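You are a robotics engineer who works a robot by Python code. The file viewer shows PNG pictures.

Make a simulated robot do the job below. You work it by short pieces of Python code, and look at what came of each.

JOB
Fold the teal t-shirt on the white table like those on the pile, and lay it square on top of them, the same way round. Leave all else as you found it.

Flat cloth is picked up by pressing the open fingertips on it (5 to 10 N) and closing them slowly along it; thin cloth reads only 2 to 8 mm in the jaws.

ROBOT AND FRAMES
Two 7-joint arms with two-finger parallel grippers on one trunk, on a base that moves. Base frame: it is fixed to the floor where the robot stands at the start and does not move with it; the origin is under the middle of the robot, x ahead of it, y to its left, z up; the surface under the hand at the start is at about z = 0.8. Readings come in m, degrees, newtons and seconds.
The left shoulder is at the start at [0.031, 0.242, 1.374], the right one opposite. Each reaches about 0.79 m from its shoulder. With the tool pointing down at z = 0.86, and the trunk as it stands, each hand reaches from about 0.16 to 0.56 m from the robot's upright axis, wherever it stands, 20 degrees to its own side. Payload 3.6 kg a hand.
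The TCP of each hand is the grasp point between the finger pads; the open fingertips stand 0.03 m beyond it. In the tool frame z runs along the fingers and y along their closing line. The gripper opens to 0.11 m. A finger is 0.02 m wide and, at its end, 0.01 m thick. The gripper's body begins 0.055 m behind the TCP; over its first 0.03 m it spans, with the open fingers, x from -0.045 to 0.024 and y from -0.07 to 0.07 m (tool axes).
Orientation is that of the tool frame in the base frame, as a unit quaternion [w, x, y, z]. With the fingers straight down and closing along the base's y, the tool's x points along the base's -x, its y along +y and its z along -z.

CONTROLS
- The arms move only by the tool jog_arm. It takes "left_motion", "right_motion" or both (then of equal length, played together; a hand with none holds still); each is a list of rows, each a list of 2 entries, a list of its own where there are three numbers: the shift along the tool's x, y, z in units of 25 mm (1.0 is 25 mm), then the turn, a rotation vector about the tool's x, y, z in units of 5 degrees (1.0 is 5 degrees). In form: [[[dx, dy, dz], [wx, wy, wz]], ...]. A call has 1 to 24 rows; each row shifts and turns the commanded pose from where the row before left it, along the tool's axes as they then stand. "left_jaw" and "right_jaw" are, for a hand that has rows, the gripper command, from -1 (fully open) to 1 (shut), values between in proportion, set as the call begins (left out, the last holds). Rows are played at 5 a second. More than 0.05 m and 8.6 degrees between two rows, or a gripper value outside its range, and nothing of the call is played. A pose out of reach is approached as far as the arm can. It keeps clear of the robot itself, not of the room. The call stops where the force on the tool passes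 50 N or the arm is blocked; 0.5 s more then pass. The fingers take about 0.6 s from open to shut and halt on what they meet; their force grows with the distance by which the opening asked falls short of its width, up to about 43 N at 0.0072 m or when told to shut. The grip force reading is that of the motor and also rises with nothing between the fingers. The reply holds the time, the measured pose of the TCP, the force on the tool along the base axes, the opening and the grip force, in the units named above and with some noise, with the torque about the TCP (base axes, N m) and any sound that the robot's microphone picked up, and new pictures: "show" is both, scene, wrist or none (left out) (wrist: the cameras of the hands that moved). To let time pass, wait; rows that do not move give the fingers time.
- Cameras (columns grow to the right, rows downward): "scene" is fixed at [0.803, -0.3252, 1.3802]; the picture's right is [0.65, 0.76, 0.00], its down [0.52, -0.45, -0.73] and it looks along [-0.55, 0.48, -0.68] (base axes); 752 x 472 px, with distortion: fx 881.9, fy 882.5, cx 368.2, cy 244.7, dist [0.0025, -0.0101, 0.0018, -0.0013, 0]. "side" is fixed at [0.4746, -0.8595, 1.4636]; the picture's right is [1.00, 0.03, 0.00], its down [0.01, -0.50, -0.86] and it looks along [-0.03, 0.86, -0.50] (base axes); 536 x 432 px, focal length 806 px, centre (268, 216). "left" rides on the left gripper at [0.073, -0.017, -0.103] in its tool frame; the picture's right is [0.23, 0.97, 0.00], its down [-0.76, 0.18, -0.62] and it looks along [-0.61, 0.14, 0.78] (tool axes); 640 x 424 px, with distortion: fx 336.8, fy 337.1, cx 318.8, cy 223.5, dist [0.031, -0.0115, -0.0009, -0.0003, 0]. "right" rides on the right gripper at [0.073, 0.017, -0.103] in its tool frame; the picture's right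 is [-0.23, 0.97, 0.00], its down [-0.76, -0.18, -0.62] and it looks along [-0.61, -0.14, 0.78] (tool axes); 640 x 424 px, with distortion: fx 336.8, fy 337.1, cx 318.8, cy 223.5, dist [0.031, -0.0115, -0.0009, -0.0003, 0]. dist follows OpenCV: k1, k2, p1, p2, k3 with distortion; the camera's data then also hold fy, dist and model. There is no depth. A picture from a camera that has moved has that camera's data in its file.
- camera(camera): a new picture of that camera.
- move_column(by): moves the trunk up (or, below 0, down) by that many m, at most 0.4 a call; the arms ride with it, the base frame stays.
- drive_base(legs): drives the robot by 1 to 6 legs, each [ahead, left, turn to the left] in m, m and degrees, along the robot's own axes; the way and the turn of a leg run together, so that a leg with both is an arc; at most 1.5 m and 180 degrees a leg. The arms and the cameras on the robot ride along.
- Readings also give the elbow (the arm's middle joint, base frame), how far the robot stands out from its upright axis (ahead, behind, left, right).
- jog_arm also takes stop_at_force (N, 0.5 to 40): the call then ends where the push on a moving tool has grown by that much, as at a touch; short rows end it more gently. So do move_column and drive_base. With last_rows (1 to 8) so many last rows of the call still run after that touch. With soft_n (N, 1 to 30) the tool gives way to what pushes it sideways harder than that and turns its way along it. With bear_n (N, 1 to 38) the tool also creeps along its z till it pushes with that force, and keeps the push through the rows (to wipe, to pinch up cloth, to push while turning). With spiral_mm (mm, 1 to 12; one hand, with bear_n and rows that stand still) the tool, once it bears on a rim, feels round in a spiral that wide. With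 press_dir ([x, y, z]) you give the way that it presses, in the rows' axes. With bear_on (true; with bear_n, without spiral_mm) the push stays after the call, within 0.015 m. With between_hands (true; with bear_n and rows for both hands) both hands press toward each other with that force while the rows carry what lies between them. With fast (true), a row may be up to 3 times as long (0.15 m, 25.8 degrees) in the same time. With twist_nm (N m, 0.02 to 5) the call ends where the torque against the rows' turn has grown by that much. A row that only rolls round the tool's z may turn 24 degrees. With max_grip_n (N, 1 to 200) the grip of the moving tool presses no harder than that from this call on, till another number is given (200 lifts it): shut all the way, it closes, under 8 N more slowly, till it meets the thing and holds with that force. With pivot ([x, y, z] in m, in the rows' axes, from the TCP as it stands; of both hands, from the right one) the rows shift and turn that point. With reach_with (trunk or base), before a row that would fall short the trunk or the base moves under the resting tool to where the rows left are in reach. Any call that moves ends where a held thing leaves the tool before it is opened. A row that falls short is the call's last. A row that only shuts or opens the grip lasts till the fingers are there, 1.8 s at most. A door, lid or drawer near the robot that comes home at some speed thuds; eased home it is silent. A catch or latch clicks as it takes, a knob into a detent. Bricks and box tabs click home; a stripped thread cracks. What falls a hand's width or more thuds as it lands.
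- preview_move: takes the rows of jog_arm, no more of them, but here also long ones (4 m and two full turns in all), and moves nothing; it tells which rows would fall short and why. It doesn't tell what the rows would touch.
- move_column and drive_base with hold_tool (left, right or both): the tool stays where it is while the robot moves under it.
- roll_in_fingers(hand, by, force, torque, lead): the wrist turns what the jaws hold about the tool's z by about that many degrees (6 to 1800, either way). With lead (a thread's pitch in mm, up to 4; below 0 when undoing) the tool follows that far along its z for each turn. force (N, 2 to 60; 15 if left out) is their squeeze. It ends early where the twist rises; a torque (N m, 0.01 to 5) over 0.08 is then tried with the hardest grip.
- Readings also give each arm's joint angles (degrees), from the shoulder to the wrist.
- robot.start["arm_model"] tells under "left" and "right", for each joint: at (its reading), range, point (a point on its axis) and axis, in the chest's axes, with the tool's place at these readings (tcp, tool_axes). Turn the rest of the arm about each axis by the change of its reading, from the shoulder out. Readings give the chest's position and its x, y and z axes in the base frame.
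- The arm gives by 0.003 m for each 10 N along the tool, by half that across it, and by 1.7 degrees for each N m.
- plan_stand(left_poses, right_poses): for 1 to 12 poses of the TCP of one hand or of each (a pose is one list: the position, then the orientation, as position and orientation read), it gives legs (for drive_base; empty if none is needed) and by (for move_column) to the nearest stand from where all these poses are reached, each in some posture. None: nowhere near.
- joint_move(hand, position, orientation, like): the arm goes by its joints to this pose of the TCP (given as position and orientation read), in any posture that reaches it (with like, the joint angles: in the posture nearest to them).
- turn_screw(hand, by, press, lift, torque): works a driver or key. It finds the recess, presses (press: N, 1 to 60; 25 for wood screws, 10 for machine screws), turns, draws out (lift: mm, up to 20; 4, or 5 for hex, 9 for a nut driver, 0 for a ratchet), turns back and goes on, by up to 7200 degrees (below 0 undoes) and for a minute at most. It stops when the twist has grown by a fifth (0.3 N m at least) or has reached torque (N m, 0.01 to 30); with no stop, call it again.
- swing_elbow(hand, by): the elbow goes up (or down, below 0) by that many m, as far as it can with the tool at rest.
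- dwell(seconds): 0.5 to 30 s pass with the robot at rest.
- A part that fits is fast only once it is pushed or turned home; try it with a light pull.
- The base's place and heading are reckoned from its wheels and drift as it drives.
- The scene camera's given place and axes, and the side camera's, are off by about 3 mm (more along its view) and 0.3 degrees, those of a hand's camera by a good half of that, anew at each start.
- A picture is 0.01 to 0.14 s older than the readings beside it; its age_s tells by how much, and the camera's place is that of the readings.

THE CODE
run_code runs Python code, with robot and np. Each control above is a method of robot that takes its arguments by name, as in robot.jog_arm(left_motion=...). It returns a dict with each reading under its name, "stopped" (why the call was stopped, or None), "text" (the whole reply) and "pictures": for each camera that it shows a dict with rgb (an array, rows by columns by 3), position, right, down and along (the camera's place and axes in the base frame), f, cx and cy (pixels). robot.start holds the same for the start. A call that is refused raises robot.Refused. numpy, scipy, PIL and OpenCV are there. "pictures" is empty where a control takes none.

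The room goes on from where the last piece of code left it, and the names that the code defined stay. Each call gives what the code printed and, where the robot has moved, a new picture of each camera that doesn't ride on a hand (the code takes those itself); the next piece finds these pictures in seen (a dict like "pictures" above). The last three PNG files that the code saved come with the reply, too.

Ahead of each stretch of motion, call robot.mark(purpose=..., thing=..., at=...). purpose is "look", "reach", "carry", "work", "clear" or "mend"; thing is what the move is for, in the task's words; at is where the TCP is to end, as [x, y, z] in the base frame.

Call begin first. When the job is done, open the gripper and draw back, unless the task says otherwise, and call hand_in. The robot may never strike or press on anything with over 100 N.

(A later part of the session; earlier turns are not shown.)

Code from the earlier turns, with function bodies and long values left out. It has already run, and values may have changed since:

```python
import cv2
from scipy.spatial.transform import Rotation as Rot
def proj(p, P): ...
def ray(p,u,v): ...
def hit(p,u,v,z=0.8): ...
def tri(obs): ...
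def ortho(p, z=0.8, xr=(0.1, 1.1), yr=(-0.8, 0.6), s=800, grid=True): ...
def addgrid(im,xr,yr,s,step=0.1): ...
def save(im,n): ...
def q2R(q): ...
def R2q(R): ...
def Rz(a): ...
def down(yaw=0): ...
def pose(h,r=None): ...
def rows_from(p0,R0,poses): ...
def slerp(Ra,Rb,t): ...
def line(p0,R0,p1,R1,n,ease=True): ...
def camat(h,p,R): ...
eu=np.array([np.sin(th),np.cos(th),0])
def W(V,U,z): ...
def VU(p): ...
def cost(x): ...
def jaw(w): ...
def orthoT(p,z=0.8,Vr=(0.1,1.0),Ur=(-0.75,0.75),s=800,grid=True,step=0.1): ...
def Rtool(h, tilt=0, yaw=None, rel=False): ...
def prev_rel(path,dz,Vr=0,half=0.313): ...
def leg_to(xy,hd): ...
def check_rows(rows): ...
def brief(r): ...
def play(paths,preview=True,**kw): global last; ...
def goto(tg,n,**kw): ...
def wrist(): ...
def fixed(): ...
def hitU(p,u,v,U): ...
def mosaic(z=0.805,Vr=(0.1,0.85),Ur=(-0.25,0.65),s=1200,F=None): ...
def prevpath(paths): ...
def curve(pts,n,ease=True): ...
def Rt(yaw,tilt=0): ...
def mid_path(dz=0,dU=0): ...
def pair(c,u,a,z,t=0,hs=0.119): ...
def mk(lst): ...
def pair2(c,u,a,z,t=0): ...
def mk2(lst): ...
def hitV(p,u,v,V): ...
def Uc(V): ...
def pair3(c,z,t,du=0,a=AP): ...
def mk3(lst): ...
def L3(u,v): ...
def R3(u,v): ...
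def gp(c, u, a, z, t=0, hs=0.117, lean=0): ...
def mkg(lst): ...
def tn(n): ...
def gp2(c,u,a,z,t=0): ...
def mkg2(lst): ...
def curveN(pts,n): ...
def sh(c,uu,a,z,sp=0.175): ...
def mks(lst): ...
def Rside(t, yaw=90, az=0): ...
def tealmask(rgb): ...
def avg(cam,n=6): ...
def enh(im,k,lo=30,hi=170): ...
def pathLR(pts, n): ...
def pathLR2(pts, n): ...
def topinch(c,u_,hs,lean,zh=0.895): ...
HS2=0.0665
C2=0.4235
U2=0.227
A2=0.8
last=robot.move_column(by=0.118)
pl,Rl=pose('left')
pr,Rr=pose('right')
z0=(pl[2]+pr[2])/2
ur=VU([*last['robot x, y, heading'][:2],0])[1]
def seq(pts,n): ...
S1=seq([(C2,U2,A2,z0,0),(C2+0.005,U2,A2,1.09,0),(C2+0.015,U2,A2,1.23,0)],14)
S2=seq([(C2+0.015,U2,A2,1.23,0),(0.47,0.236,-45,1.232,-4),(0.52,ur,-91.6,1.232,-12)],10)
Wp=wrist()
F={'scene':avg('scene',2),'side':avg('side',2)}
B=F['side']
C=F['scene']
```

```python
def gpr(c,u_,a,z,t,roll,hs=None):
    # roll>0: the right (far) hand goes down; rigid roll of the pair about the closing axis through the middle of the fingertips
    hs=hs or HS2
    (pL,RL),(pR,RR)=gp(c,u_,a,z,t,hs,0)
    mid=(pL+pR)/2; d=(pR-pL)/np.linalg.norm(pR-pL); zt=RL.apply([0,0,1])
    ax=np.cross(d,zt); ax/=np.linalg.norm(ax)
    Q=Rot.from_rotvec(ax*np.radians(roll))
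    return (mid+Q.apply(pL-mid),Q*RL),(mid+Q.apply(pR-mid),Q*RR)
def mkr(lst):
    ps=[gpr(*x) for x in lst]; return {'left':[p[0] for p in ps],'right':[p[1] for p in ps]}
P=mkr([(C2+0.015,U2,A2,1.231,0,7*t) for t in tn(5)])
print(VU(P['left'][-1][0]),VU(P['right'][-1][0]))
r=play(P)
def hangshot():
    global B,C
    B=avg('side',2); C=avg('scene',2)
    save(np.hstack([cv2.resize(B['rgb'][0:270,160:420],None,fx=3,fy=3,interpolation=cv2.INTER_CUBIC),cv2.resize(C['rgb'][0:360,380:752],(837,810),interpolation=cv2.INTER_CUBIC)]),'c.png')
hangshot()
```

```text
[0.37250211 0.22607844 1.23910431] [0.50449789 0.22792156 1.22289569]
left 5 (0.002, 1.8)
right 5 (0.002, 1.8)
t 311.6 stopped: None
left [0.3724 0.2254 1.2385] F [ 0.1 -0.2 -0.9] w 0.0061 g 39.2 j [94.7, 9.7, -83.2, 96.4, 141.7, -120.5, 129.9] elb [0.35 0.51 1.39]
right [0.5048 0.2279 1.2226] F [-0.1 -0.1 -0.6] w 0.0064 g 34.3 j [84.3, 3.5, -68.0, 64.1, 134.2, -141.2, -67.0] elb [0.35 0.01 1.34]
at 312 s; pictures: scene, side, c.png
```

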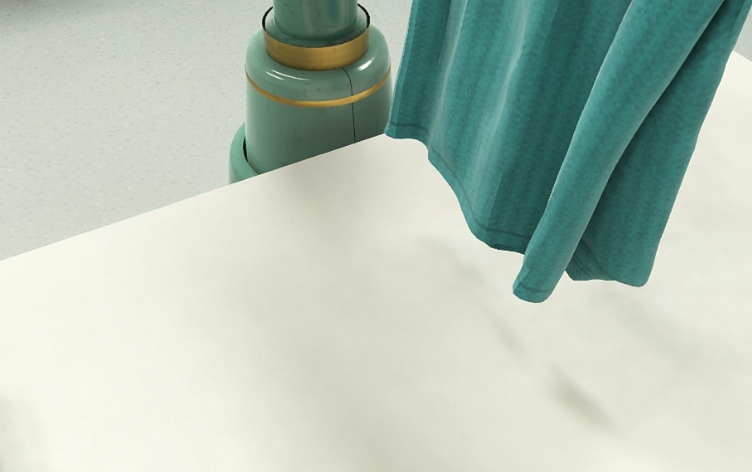

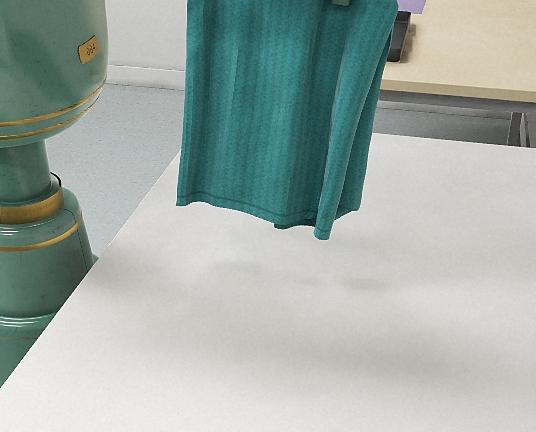

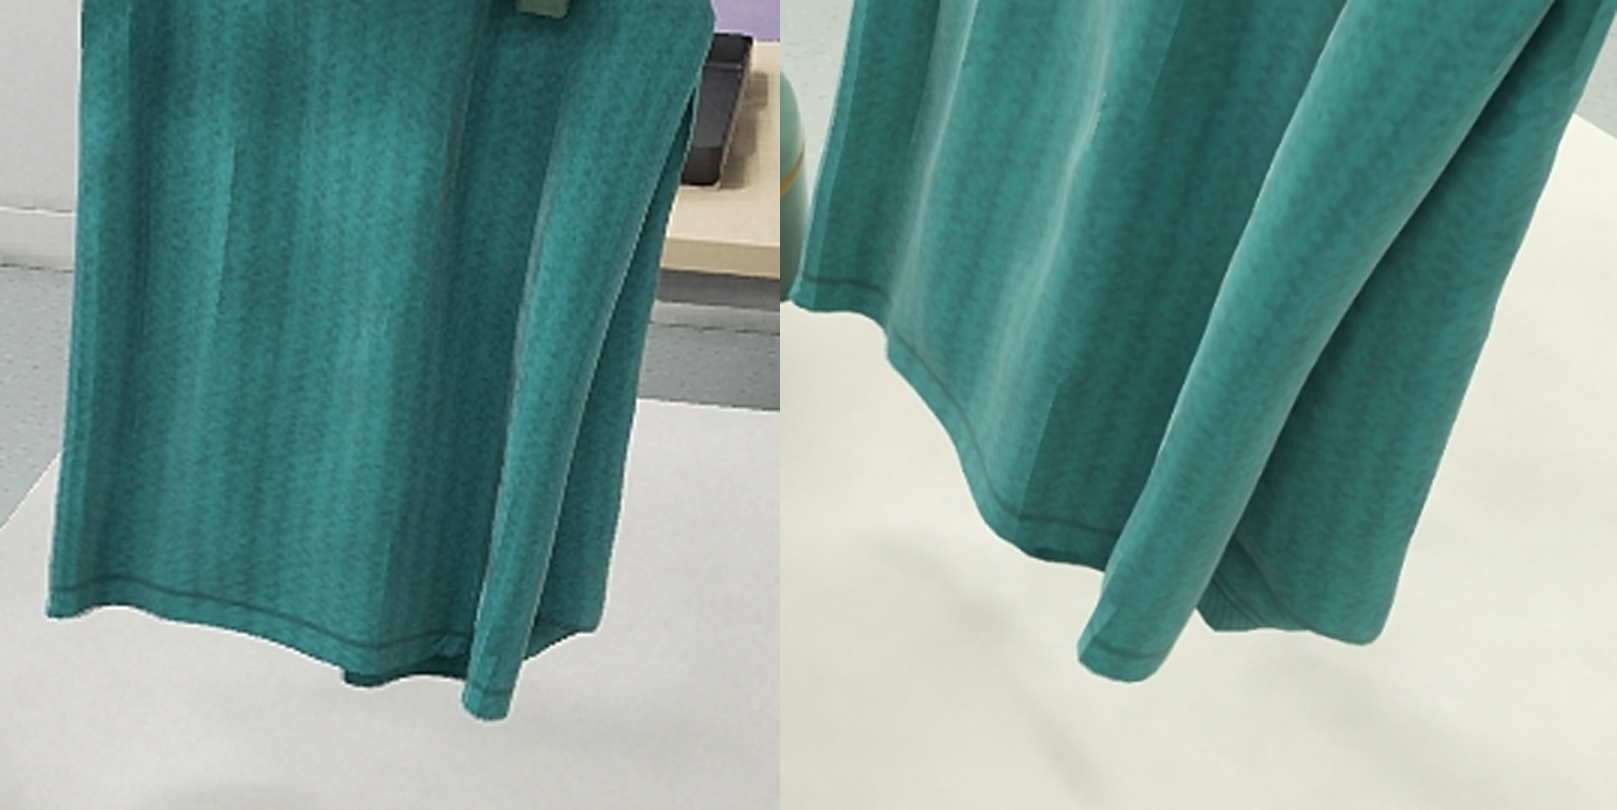

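```python
def gpl(c,u_,a,z,t,hs,lL,lR):
    # lL,lR>0: that hand's fingers point outward (turn about the fingertips)
    (pL,RL),(pR,RR)=gp(c,u_,a,z,t,hs,0)
    d=(pR-pL)/np.linalg.norm(pR-pL); zt=RL.apply([0,0,1]); ax=np.cross(zt,d); ax/=np.linalg.norm(ax)
    out=[]
    for p,R,l in ((pL,RL,-lL),(pR,RR,lR)):
        Q=Rot.from_rotvec(ax*np.radians(l)); tip=p+0.018*zt
        out.append((tip+Q.apply(p-tip),Q*R))
    return out
for lR in (10,8,6,4):
    (a_,b_)=gpl(C2+0.019,U2,A2,1.231,0,HS2+0.004,0,lR)
    P={'left':line(*pose('left'),*a_,6),'right':line(*pose('right'),*b_,6)}
    print(lR,np.round(VU(b_[1].apply([0,0,1])),2),prevpath(P)[:250])
```

```text
10 [ 0.17  0.   -0.98] every row is in reach
8 [ 0.14  0.   -0.99] every row is in reach
6 [ 0.1   0.   -0.99] every row is in reach
4 [ 0.07  0.   -1.  ] every row is in reach
at 312 s; pictures: scene, side
```

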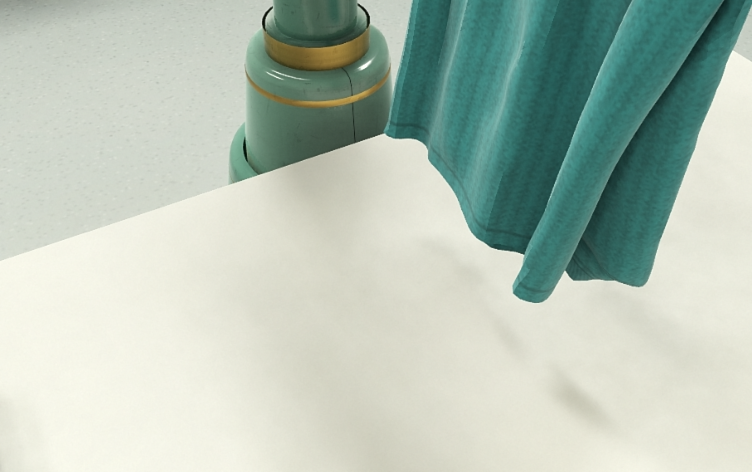

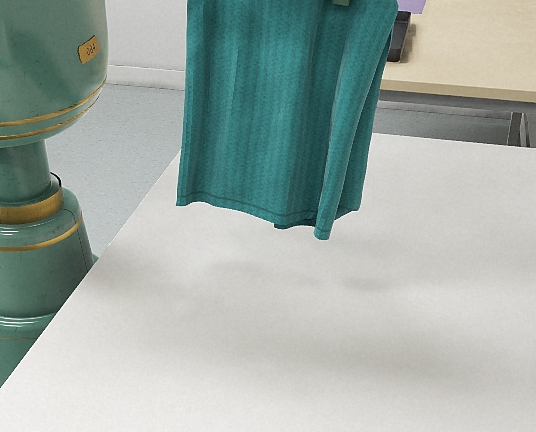

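```python
(a_,b_)=gpl(C2+0.019,U2,A2,1.231,0,HS2+0.004,0,7)
r=play({'left':line(*pose('left'),*a_,6),'right':line(*pose('right'),*b_,6)},stop_at_force=7)
hangshot(); Wp=wrist()
save(np.hstack([Wp['left']['rgb'],Wp['right']['rgb']]),'wr.png')
```

```text
left 6 (0.002, 1.4)
right 6 (0.002, 2.9)
t 314.5 stopped: None
left [0.372  0.2269 1.231 ] F [ 0.4 -0.1 -0.9] w 0.0061 g 39.1 j [94.1, 10.8, -83.5, 102.0, 133.8, -118.4, 132.0] elb [0.35 0.51 1.39]
right [0.5106 0.2272 1.2306] F [-0.3 -0.3 -1. ] w 0.0064 g 34.7 j [81.9, 7.0, -65.8, 77.3, 119.6, -136.4, -65.3] elb [ 0.35 -0.01  1.33]
at 315 s; pictures: scene, side, c.png, wr.png
```

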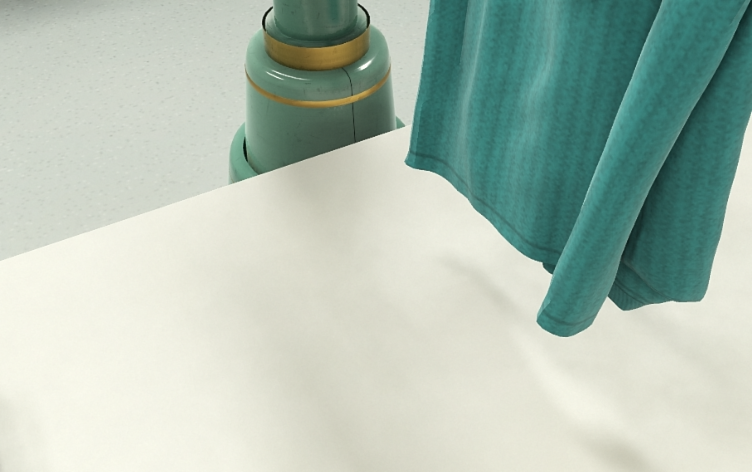

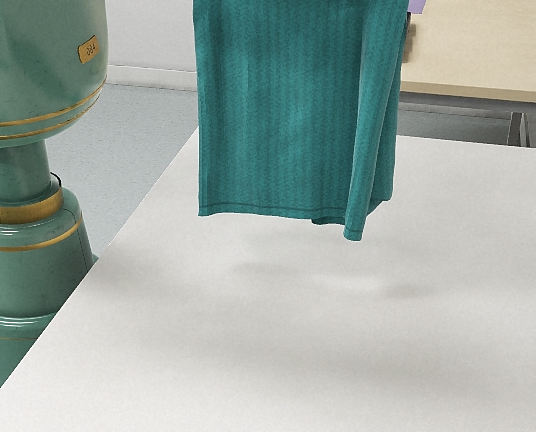

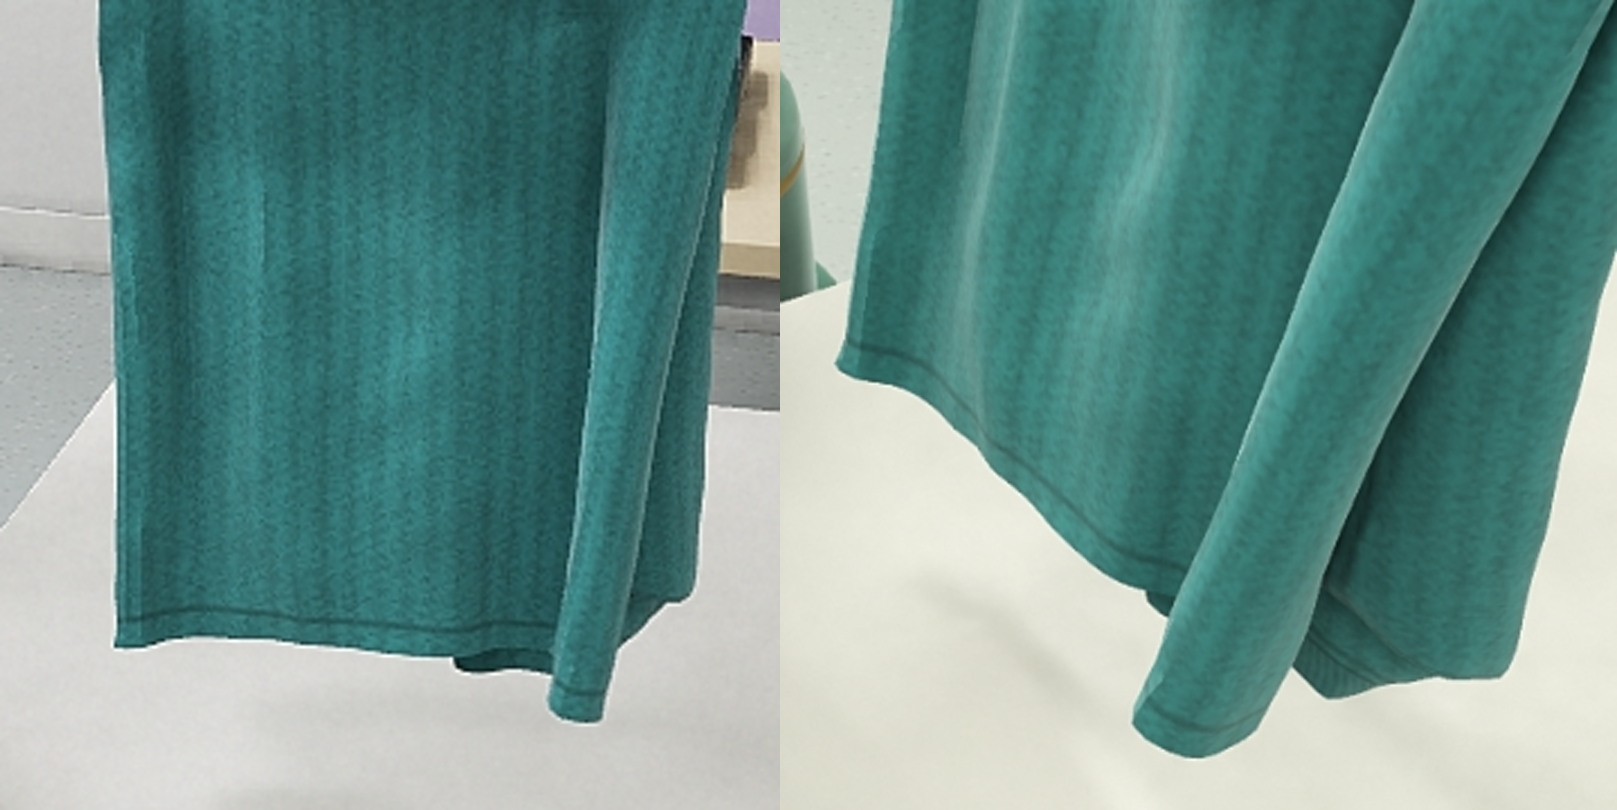

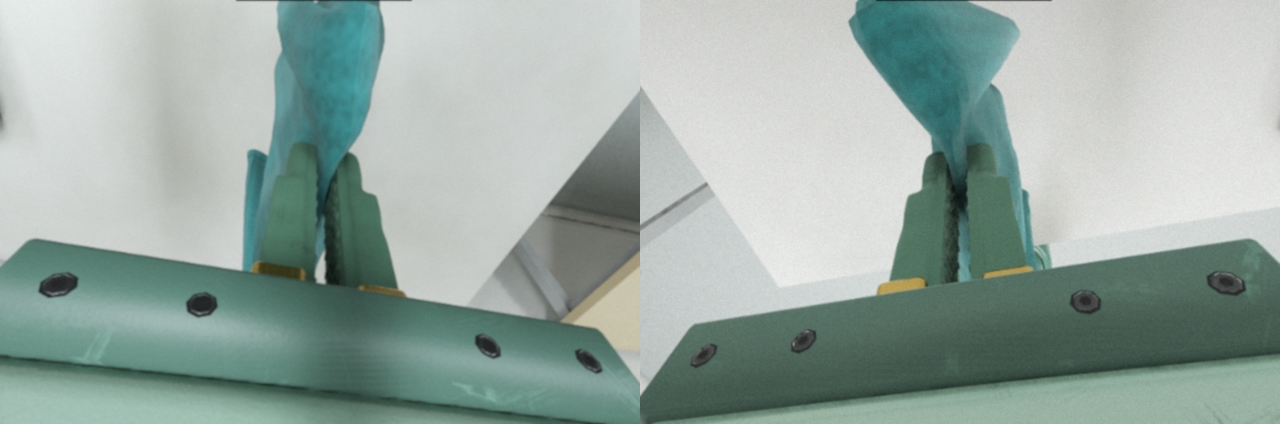

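```python
def bottom(p,x0,x1):
    m=tealmask(p['rgb'])>0; pts=[]
    for x in range(x0,x1):
        ys=np.nonzero(m[:,x])[0]
        if len(ys): pts.append((x,ys.max()))
    return np.array(pts,float)
sb=bottom(B,196,396); cb=bottom(C,404,710)
for x in (200,215,230,245,260,275,290,305,312,316,330,343,346,352,360,366,378,390):
    y=sb[sb[:,0]==x][0,1]; d=ray(B,x,y)
    Us=np.linspace(0.12,0.33,211); X=np.array([B['position']+d*(U_-B['position']@eu)/(d@eu) for U_ in Us])
    uv=proj(C,X); dist=np.min(np.linalg.norm(uv[:,None]-cb[None],axis=-1),1)
    idx=[i for i in range(1,210) if dist[i]<2.0 and dist[i]<=dist[i-1] and dist[i]<dist[i+1]]
    print(x,y,[(tuple(np.round(VU(X[i]),3)),tuple(np.round(uv[i]).astype(int))) for i in idx[::2]])
```

```text
200 215.0 [((np.float64(0.322), np.float64(0.179), np.float64(0.897)), (np.int64(406), np.int64(163)))]
215 212.0 [((np.float64(0.346), np.float64(0.172), np.float64(0.909)), (np.int64(414), np.int64(169))), ((np.float64(0.344), np.float64(0.18), np.float64(0.904)), (np.int64(420), np.int64(169))), ((np.float64(0.341), np.float64(0.188), np.float64(0.9)), (np.int64(426), np.int64(169))), ((np.float64(0.339), np.float64(0.196), np.float64(0.895)), (np.int64(432), np.int64(169)))]
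230 211.0 [((np.float64(0.361), np.float64(0.196), np.float64(0.899)), (np.int64(446), np.int64(179)))]
245 211.0 [((np.float64(0.383), np.float64(0.195), np.float64(0.903)), (np.int64(459), np.int64(190)))]
260 213.0 [((np.float64(0.404), np.float64(0.195), np.float64(0.902)), (np.int64(473), np.int64(205)))]
275 214.0 [((np.float64(0.426), np.float64(0.195), np.float64(0.904)), (np.int64(488), np.int64(218)))]
290 217.0 [((np.float64(0.447), np.float64(0.195), np.float64(0.902)), (np.int64(503), np.int64(235)))]
305 218.0 [((np.float64(0.468), np.float64(0.195), np.float64(0.903)), (np.int64(519), np.int64(250)))]
312 220.0 [((np.float64(0.477), np.float64(0.202), np.float64(0.897)), (np.int64(532), np.int64(259))), ((np.float64(0.476), np.float64(0.208), np.float64(0.893)), (np.int64(536), np.int64(259)))]
316 222.0 []
330 221.0 []
343 234.0 [((np.float64(0.515), np.float64(0.247), np.float64(0.853)), (np.int64(598), np.int64(308))), ((np.float64(0.51), np.float64(0.285), np.float64(0.829)), (np.int64(624), np.int64(307))), ((np.float64(0.509), np.float64(0.291), np.float64(0.826)), (np.int64(628), np.int64(307))), ((np.float64(0.508), np.float64(0.299), np.float64(0.821)), (np.int64(633), np.int64(307))), ((np.float64(0.508), np.float64(0.305), np.float64(0.817)), (np.int64(637), np.int64(307)))]
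346 237.0 [((np.float64(0.521), np.float64(0.238), np.float64(0.854)), (np.int64(594), np.int64(315)))]
352 239.0 [((np.float64(0.538), np.float64(0.165), np.float64(0.897)), (np.int64(541), np.int64(326)))]
360 233.0 [((np.float64(0.549), np.float64(0.153), np.float64(0.915)), (np.int64(541), np.int64(326)))]
366 213.0 [((np.float64(0.55), np.float64(0.208), np.float64(0.915)), (np.int64(602), np.int64(300))), ((np.float64(0.542), np.float64(0.293), np.float64(0.866)), (np.int64(667), np.int64(298))), ((np.float64(0.541), np.float64(0.298), np.float64(0.863)), (np.int64(670), np.int64(298))), ((np.float64(0.54), np.float64(0.305), np.float64(0.859)), (np.int64(675), np.int64(298)))]
378 202.0 [((np.float64(0.566), np.float64(0.19), np.float64(0.944)), (np.int64(605), np.int64(295))), ((np.float64(0.556), np.float64(0.315), np.float64(0.874)), (np.int64(703), np.int64(292)))]
390 193.0 [((np.float64(0.582), np.float64(0.171), np.float64(0.969)), (np.int64(606), np.int64(293)))]
at 315 s; pictures: none, as the robot has not moved
```

```python
HS3=HS2+0.004; LR=7
def mkl(lst):
    ps=[gpl(x[0],x[1],x[2],x[3],x[4],HS3,0,LR) for x in lst]; return {'left':[p[0] for p in ps],'right':[p[1] for p in ps]}
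T=curveN([(C2+0.019,U2,A2,1.231,0),(0.49,0.232,-45,1.245,-5),(0.58,ur-0.01,-91.6,1.255,-20)],20)
P=mkl(T)
print([check_rows(rows_from(*pose(h),P[h])) for h in P],prevpath(P)[:300])
Lay=[(0.645,ur-0.025,-91.6,1.225,-28),(0.632,ur-0.015,-91.6,1.18,-29),(0.58,ur+0.003,-91.6,1.14,-30),(0.47,ur+0.005,-91.6,1.045,-33),(0.37,ur+0.008,-91.6,0.955,-36),(0.29,ur+0.01,-91.6,0.893,-38)]
Q=mkl(list(curveN([(C2+0.019,U2,A2,1.231,0),(0.49,0.232,-45,1.245,-5),(0.58,ur-0.01,-91.6,1.255,-20)],8))+Lay)
print(prevpath(Q)[:400])
print(hitU(B,316,222,0.28),hitU(B,316,222,0.25))
```

```text
[(0.016, 6.2), (0.007, 6.2)] every row is in reach
every row is in reach
[0.46933296 0.28       0.847703  ] [0.47429791 0.25       0.86572224]
at 315 s; pictures: scene, side
```

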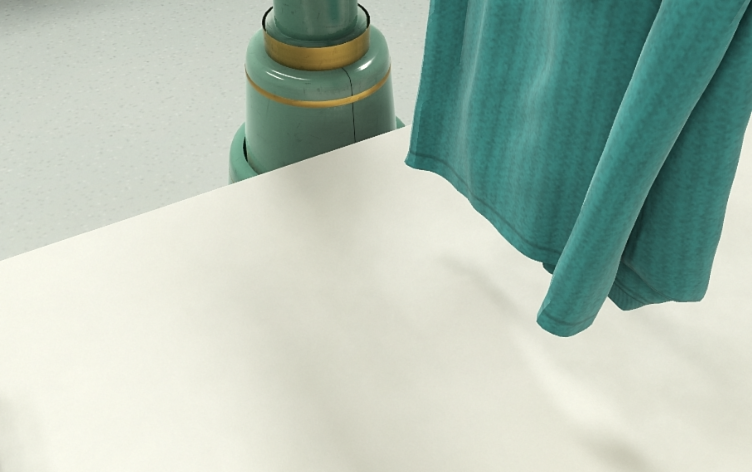

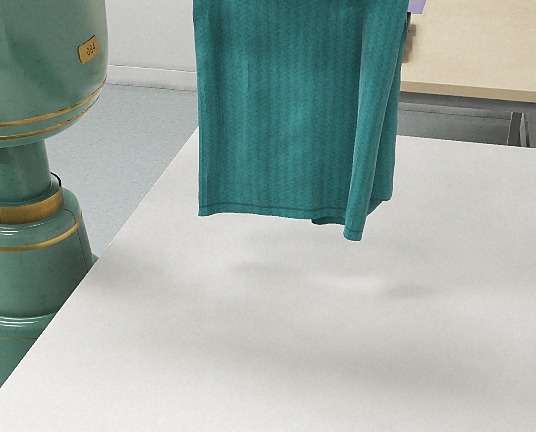

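```python
robot.mark(purpose="carry",thing="teal t-shirt (to the pile)",at=W(0.29,-0.29,0.893).tolist())
r=play(P)
B=avg('side',2); C=avg('scene',2); Wp=wrist()
save(np.hstack([Wp['left']['rgb'],Wp['right']['rgb']]),'wr.png')
save(cv2.resize(B['rgb'][0:300,280:536],None,fx=3.3,fy=3.3,interpolation=cv2.INTER_CUBIC),'c.png')
```

```text
left 20 (0.016, 6.2)
right 20 (0.007, 6.2)
t 319.5 stopped: None
left [0.582  0.3043 1.2556] F [ 0.4 -0.1 -0.3] w 0.0061 g 38.5 j [78.7, 8.7, -55.3, 74.2, 97.3, -131.0, 6.3] elb [0.35 0.51 1.32]
right [0.5779 0.1658 1.2555] F [ 0.1 -0.5 -0.9] w 0.0061 g 34.5 j [91.8, 13.4, -78.2, 74.7, 106.7, -120.5, 11.5] elb [ 0.35 -0.04  1.38]
at 320 s; pictures: scene, side, wr.png, c.png
```

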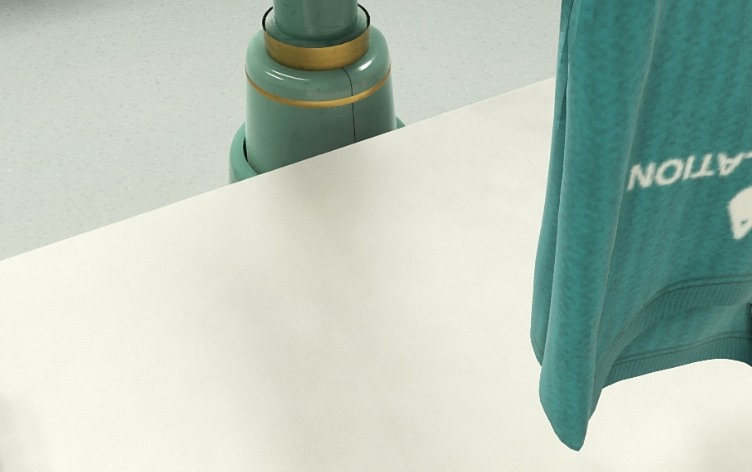

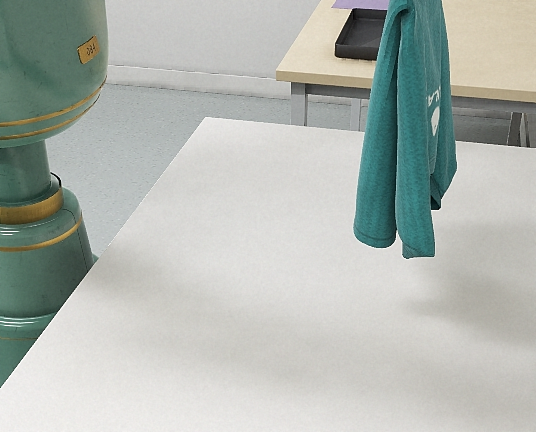

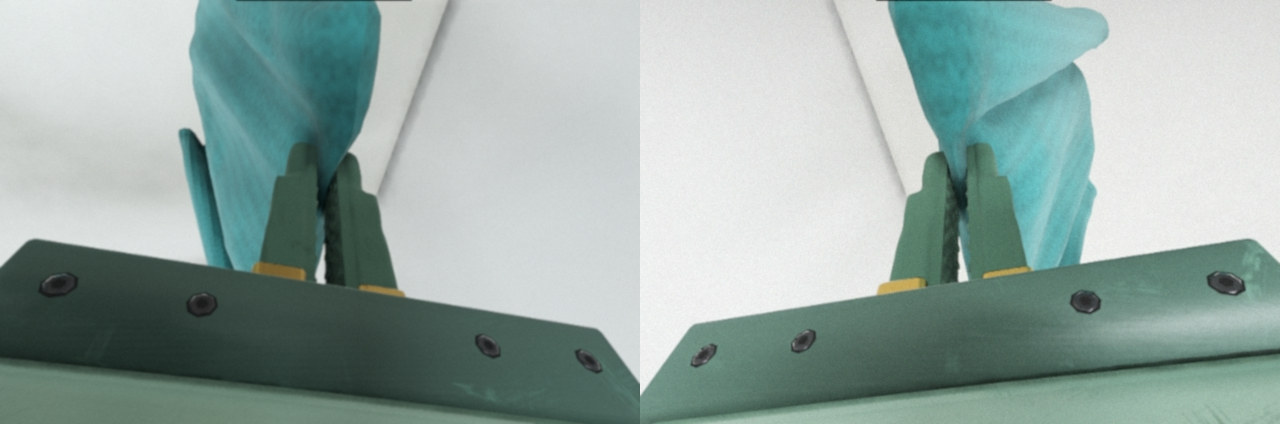

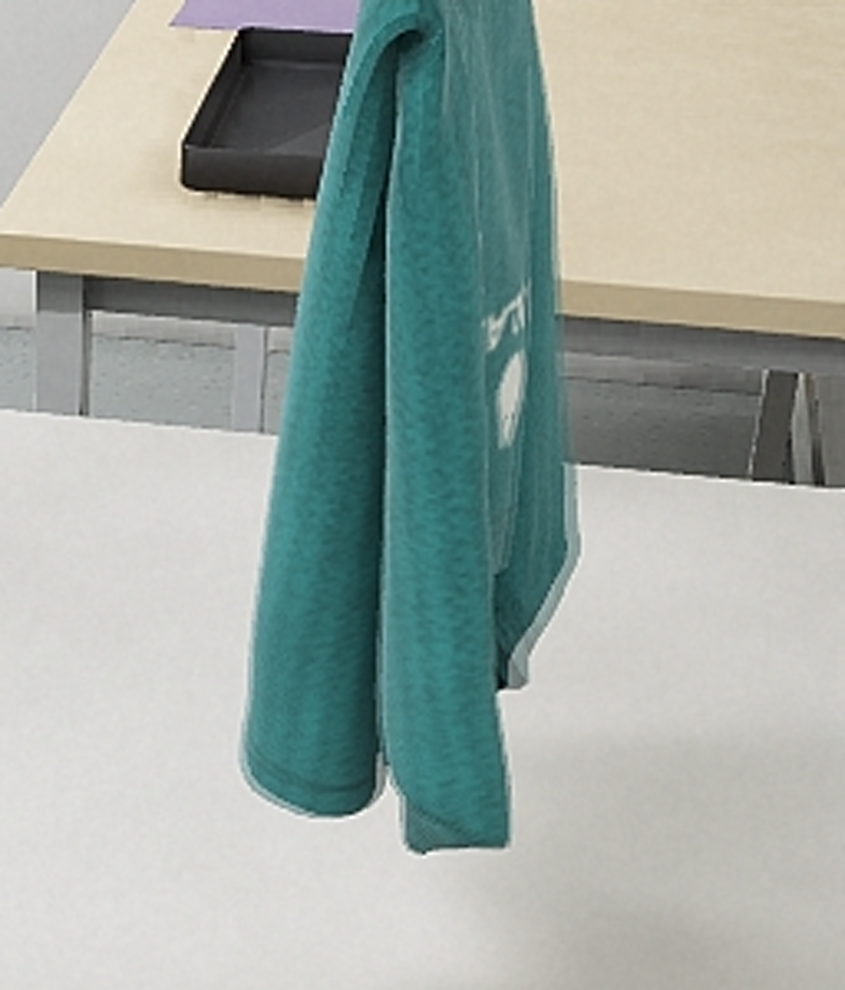

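```python
last=robot.drive_base(legs=[leg_to(W(0.004,-0.375,0),-11.7)]); brief(last)
rv=VU([*last['robot x, y, heading'][:2],0]); print(rv,last['robot x, y, heading'])
A=avg('left',3); D=avg('right',3)
save(np.hstack([A['rgb'],D['rgb']]),'wr.png')
save(np.hstack([orthoT(p,0.85,(0.2,0.8),(-0.7,-0.05),1100,step=0.05) for p in (A,D)]),'o1.png')
```

```text
t 325.2 stopped: None
left [ 0.5828 -0.3116  1.2556] F [ 0.5 -0.1 -0.6] w 0.0061 g 38.6 j [78.7, 8.7, -55.2, 74.1, 97.3, -130.8, 5.8] elb [ 0.34 -0.11  1.32]
right [ 0.5797 -0.4505  1.2555] F [ 0.2 -0.7 -0.9] w 0.0061 g 33.8 j [91.8, 13.4, -78.2, 74.6, 106.7, -120.5, 11.4] elb [ 0.35 -0.66  1.38]
[ 0.00792147 -0.37998872  0.        ] [-0.0693, -0.3737, -11.2]
at 326 s; pictures: scene, side, wr.png, o1.png
```

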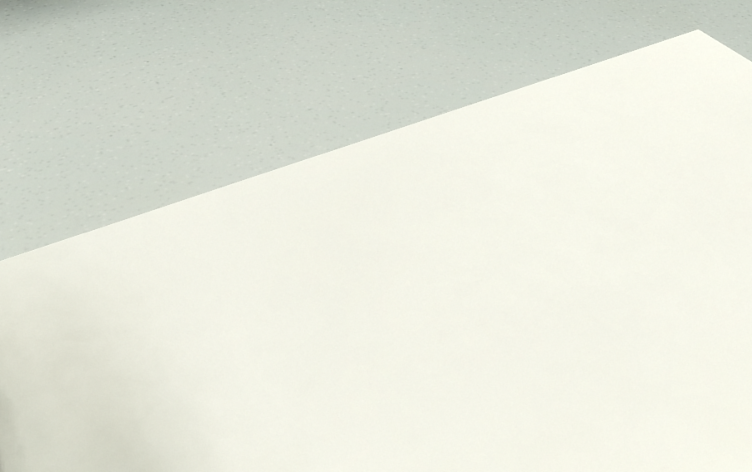

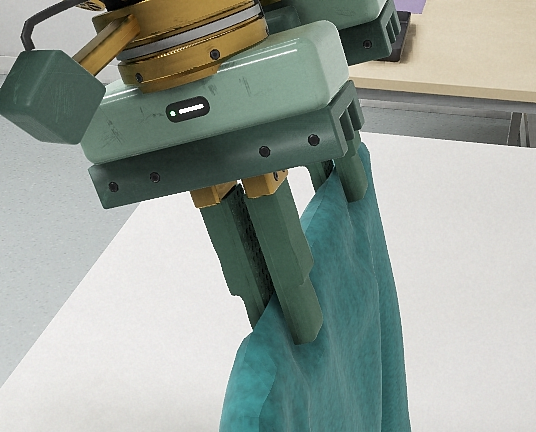

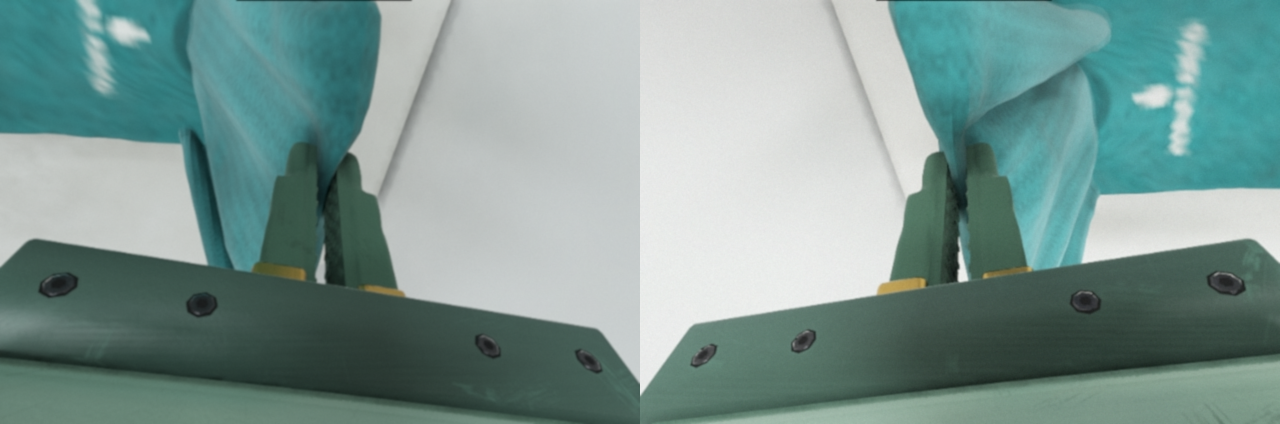

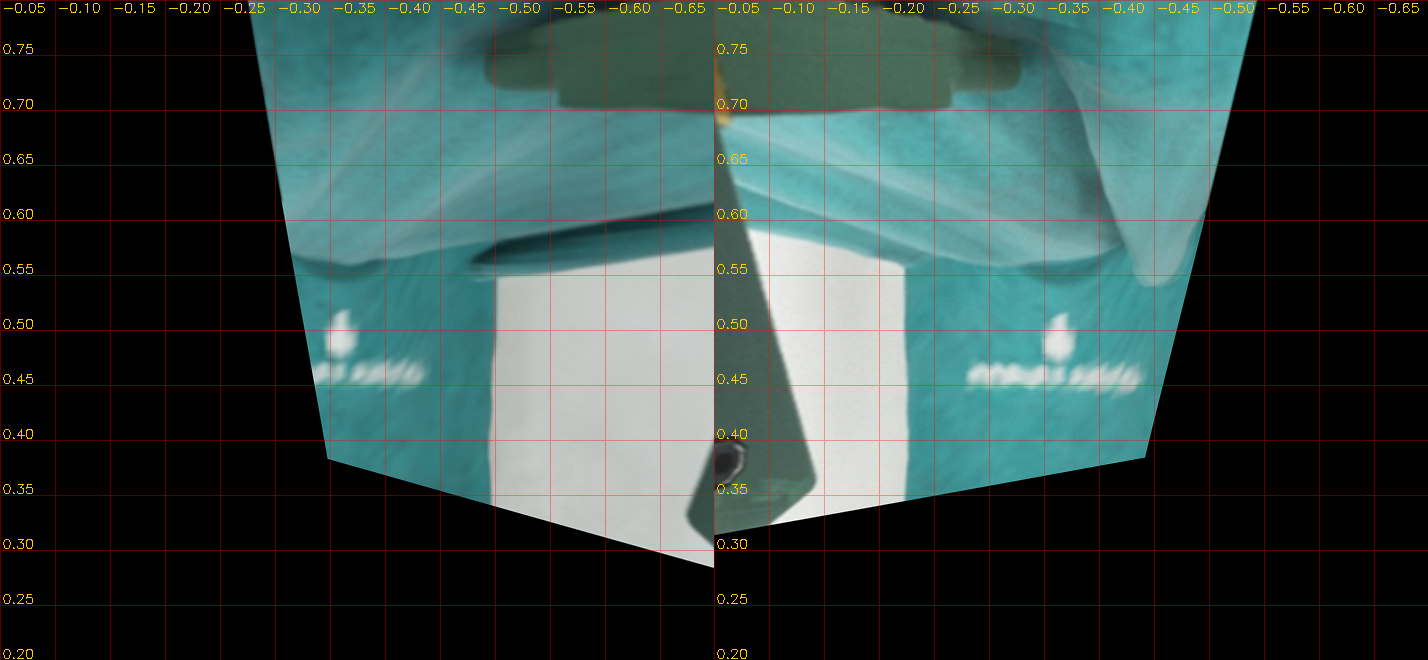

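```python
X,e=tri([(B,434.5,121),(C,754,213)]); print('logo',np.round(VU(X),3),e)
for nm,obs in {'hem flange tip':[(B,356,232),(C,531,340)],'collar half right tip':[(B,432,256),(C,579,450)],'collar tip right':[(B,406,257),(C,579,450)]}.items():
    X,e=tri(obs); print(nm,np.round(VU(X),3),e)
X,e=tri([(A,128,31),(D,513,96)]); print('pile logo',np.round(VU(X),3),e)
pl,Rl=pose('left'); pr,Rr=pose('right'); m=VU((pl+pr)/2)
def Up(V): return Uc(V)+0.008
Lay=[(m[0],m[1],-91.1,m[2],-20),(0.635,Up(0.64)-0.024,-91.6,1.232,-27),(0.635,Up(0.635)-0.012,-91.6,1.183,-29),(0.583,Up(0.58)+0.002,-91.6,1.14,-30),(0.473,Up(0.47)+0.001,-91.6,1.045,-33),(0.373,Up(0.37),-91.6,0.957,-36),(0.296,Up(0.29),-91.6,0.897,-38)]
T=curveN(Lay,24); print(np.round(T,3))
P=mkl(T); print([check_rows(rows_from(*pose(h),P[h])) for h in P],prevpath(P)[:300])
```

```text
logo [0.627 0.223 1.051] [array([0.3, 0.4]), array([ 0. , -1.1])]
hem flange tip [0.549 0.143 0.916] [array([3.3, 4.2]), array([-0.8, -9.8])]
collar half right tip [0.644 0.108 0.921] [array([0.7, 0.7]), array([-0.2, -2. ])]
collar tip right [0.62  0.131 0.893] [array([6.6, 6.6]), array([ -2.9, -18.2])]
pile logo [ 0.493 -0.361  0.841] [array([-2.3, -0.4]), array([-2.1,  0.2])]
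[[  0.595  -0.384 -91.237   1.253 -21.754]
 [  0.611  -0.386 -91.387   1.249 -23.732]
 [  0.626  -0.388 -91.527   1.241 -25.727]
 [  0.637  -0.387 -91.616   1.228 -27.389]
 [  0.641  -0.382 -91.629   1.206 -28.433]
 [  0.635  -0.375 -91.6     1.183 -29.003]
 [  0.62   -0.368 -91.586   1.164 -29.404]
 [  0.598  -0.362 -91.592   1.149 -29.762]
 [  0.574  -0.358 -91.604   1.134 -30.164]
 [  0.551  -0.356 -91.609   1.117 -30.669]
 [  0.528  -0.356 -91.609   1.098 -31.261]
 [  0.507  -0.356 -91.606   1.078 -31.915]
 [  0.485  -0.357 -91.602   1.057 -32.6  ]
 [  0.464  -0.358 -91.599   1.037 -33.286]
 [  0.443  -0.358 -91.598   1.017 -33.951]
 [  0.422  -0.357 -91.598   0.998 -34.586]
 [  0.402  -0.357 -91.599   0.981 -35.182]
 [  0.383  -0.356 -91.6     0.965 -35.733]
 [  0.364  -0.355 -91.6     0.95  -36.235]
 [  0.347  -0.355 -91.6     0.937 -36.685]
 [  0.332  -0.354 -91.6     0.925 -37.087]
 [  0.318  -0.354 -91.6     0.914 -37.439]
 [  0.306  -0.354 -91.6     0.905 -37.744]
 [  0.296  -0.353 -91.6     0.897 -38.   ]]
[(0.03, 2.1), (0.03, 2.0)] every row is in reach
at 328 s; pictures: scene, side
```

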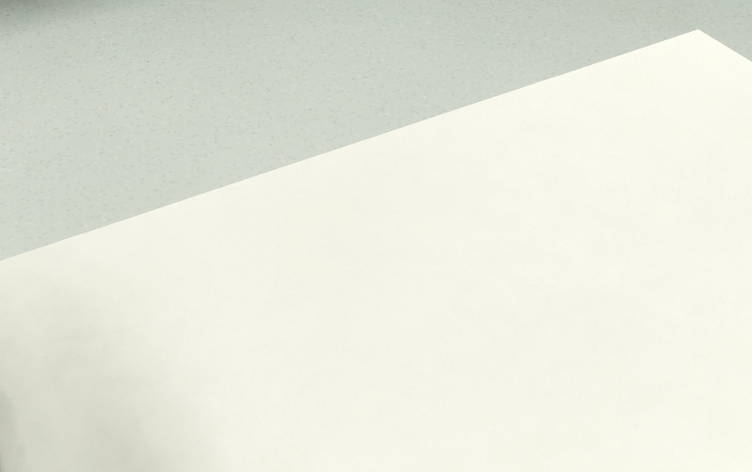

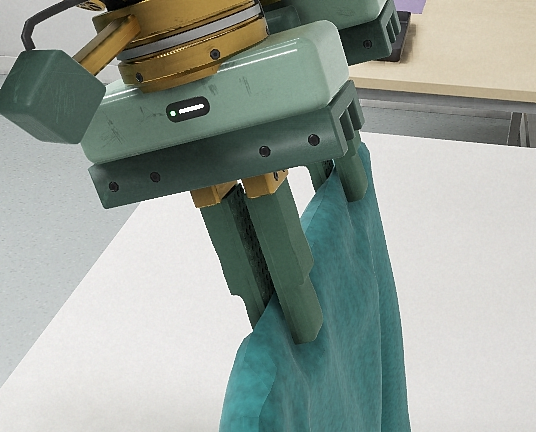

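```python
r=play(mkl(T[:10]))
A=avg('left',2); D=avg('right',2)
save(np.hstack([cv2.resize(p['rgb'][0:330],None,fx=1.25,fy=1.25,interpolation=cv2.INTER_CUBIC) for p in (A,D)]),'wr.png')
save(enh(A['rgb'][0:290,60:330],4,40,170),'a.png')
```

```text
left 10 (0.029, 2.1)
right 10 (0.029, 2.0)
t 330.0 stopped: None
left [ 0.5518 -0.2841  1.1167] F [ 1.  -0.1 -0.1] w 0.0058 g 38.5 j [57.5, 19.9, -60.0, 94.2, 66.8, -108.7, -0.2] elb [ 0.29 -0.05  1.21]
right [ 0.549  -0.4235  1.1173] F [ 0.5 -0.6 -0.9] w 0.0061 g 34.6 j [76.0, 14.3, -85.5, 87.2, 77.8, -107.8, 21.4] elb [ 0.34 -0.66  1.29]
at 331 s; pictures: scene, side, wr.png, a.png
```

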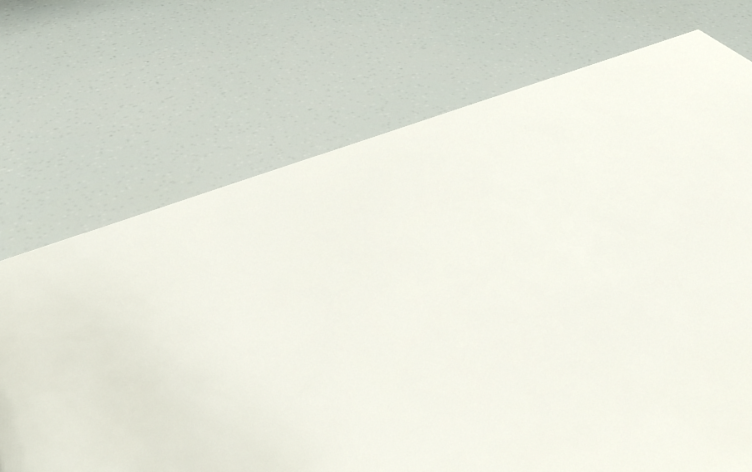

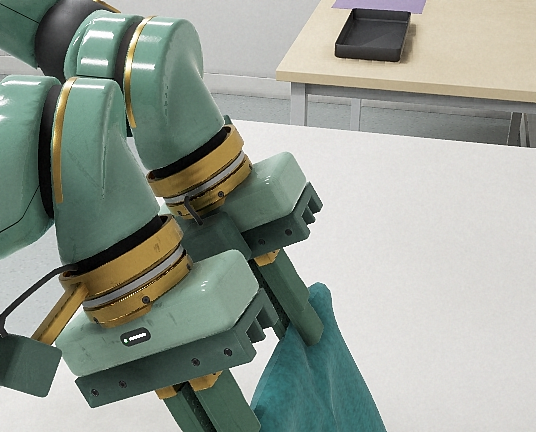

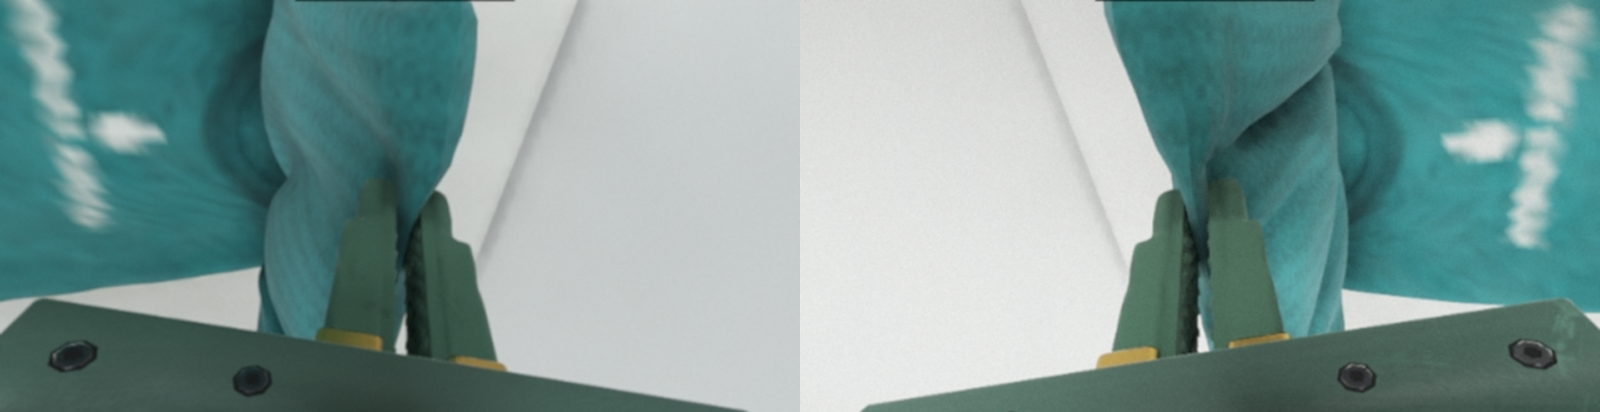

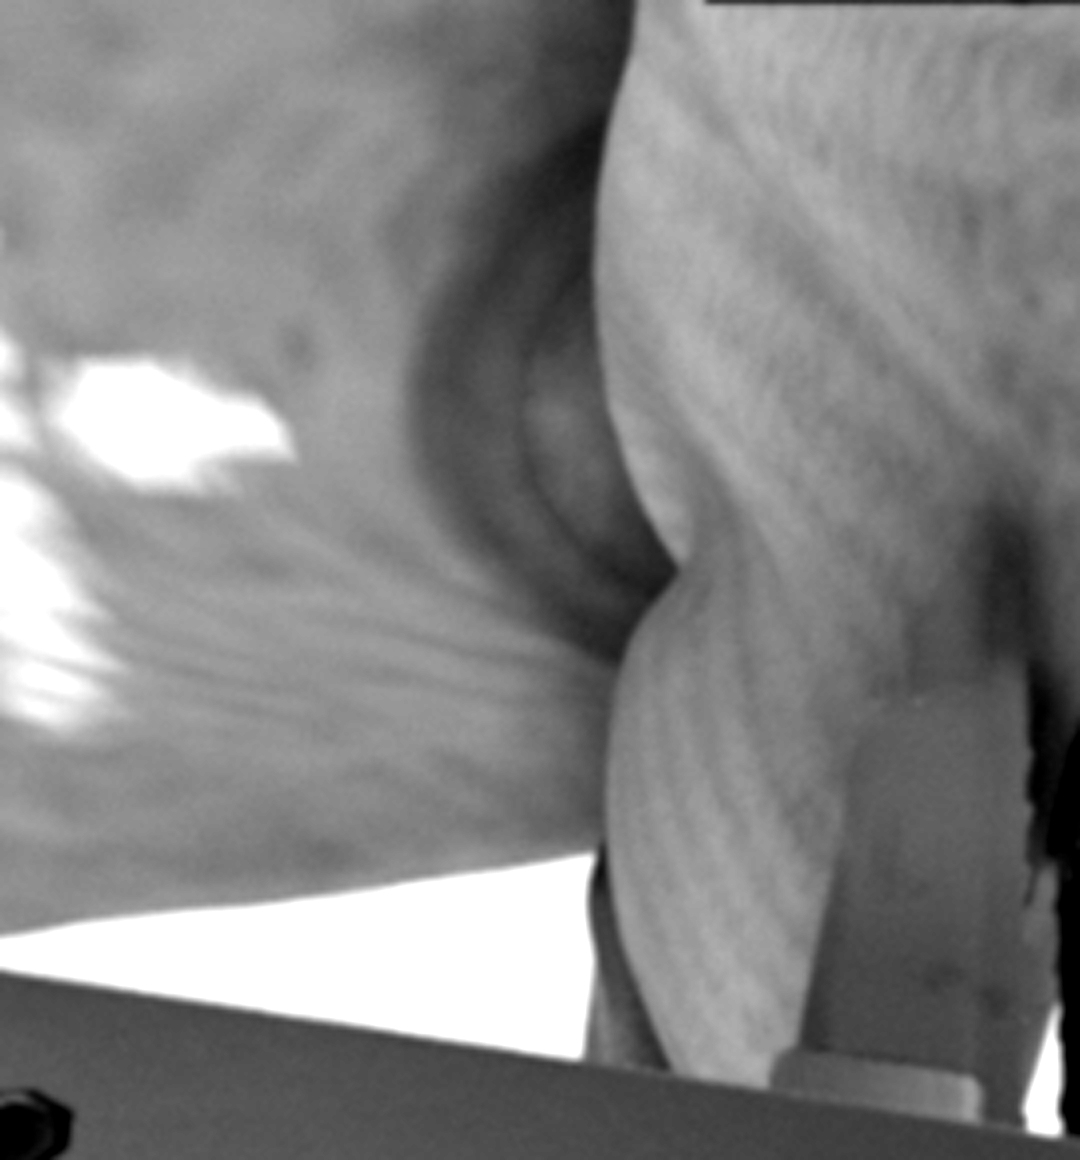

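```python
r=play(mkl(T[10:]))
A=avg('left',3); D=avg('right',3)
save(np.hstack([cv2.resize(p['rgb'][0:360],None,fx=1.25,fy=1.25,interpolation=cv2.INTER_CUBIC) for p in (A,D)]),'wr.png')
save(np.hstack([orthoT(p,0.87,(0.22,0.72),(-0.6,-0.12),1500,step=0.05) for p in (D,A)]),'o1.png')
```

```text
left 14 (0.03, 0.7)
right 14 (0.03, 0.8)
t 333.8 stopped: None
left [ 0.2983 -0.2833  0.8969] F [2.  0.1 1.3] w 0.0061 g 39.2 j [21.6, 30.8, -85.7, 112.2, 12.0, -94.4, 25.3] elb [0.13 0.   1.11]
right [ 0.2939 -0.4208  0.8966] F [ 1.6 -0.7  0.3] w 0.0061 g 34.2 j [44.5, 12.7, -112.6, 102.8, 43.7, -120.3, 65.0] elb [ 0.25 -0.66  1.14]
at 334 s; pictures: scene, side, wr.png, o1.png
```

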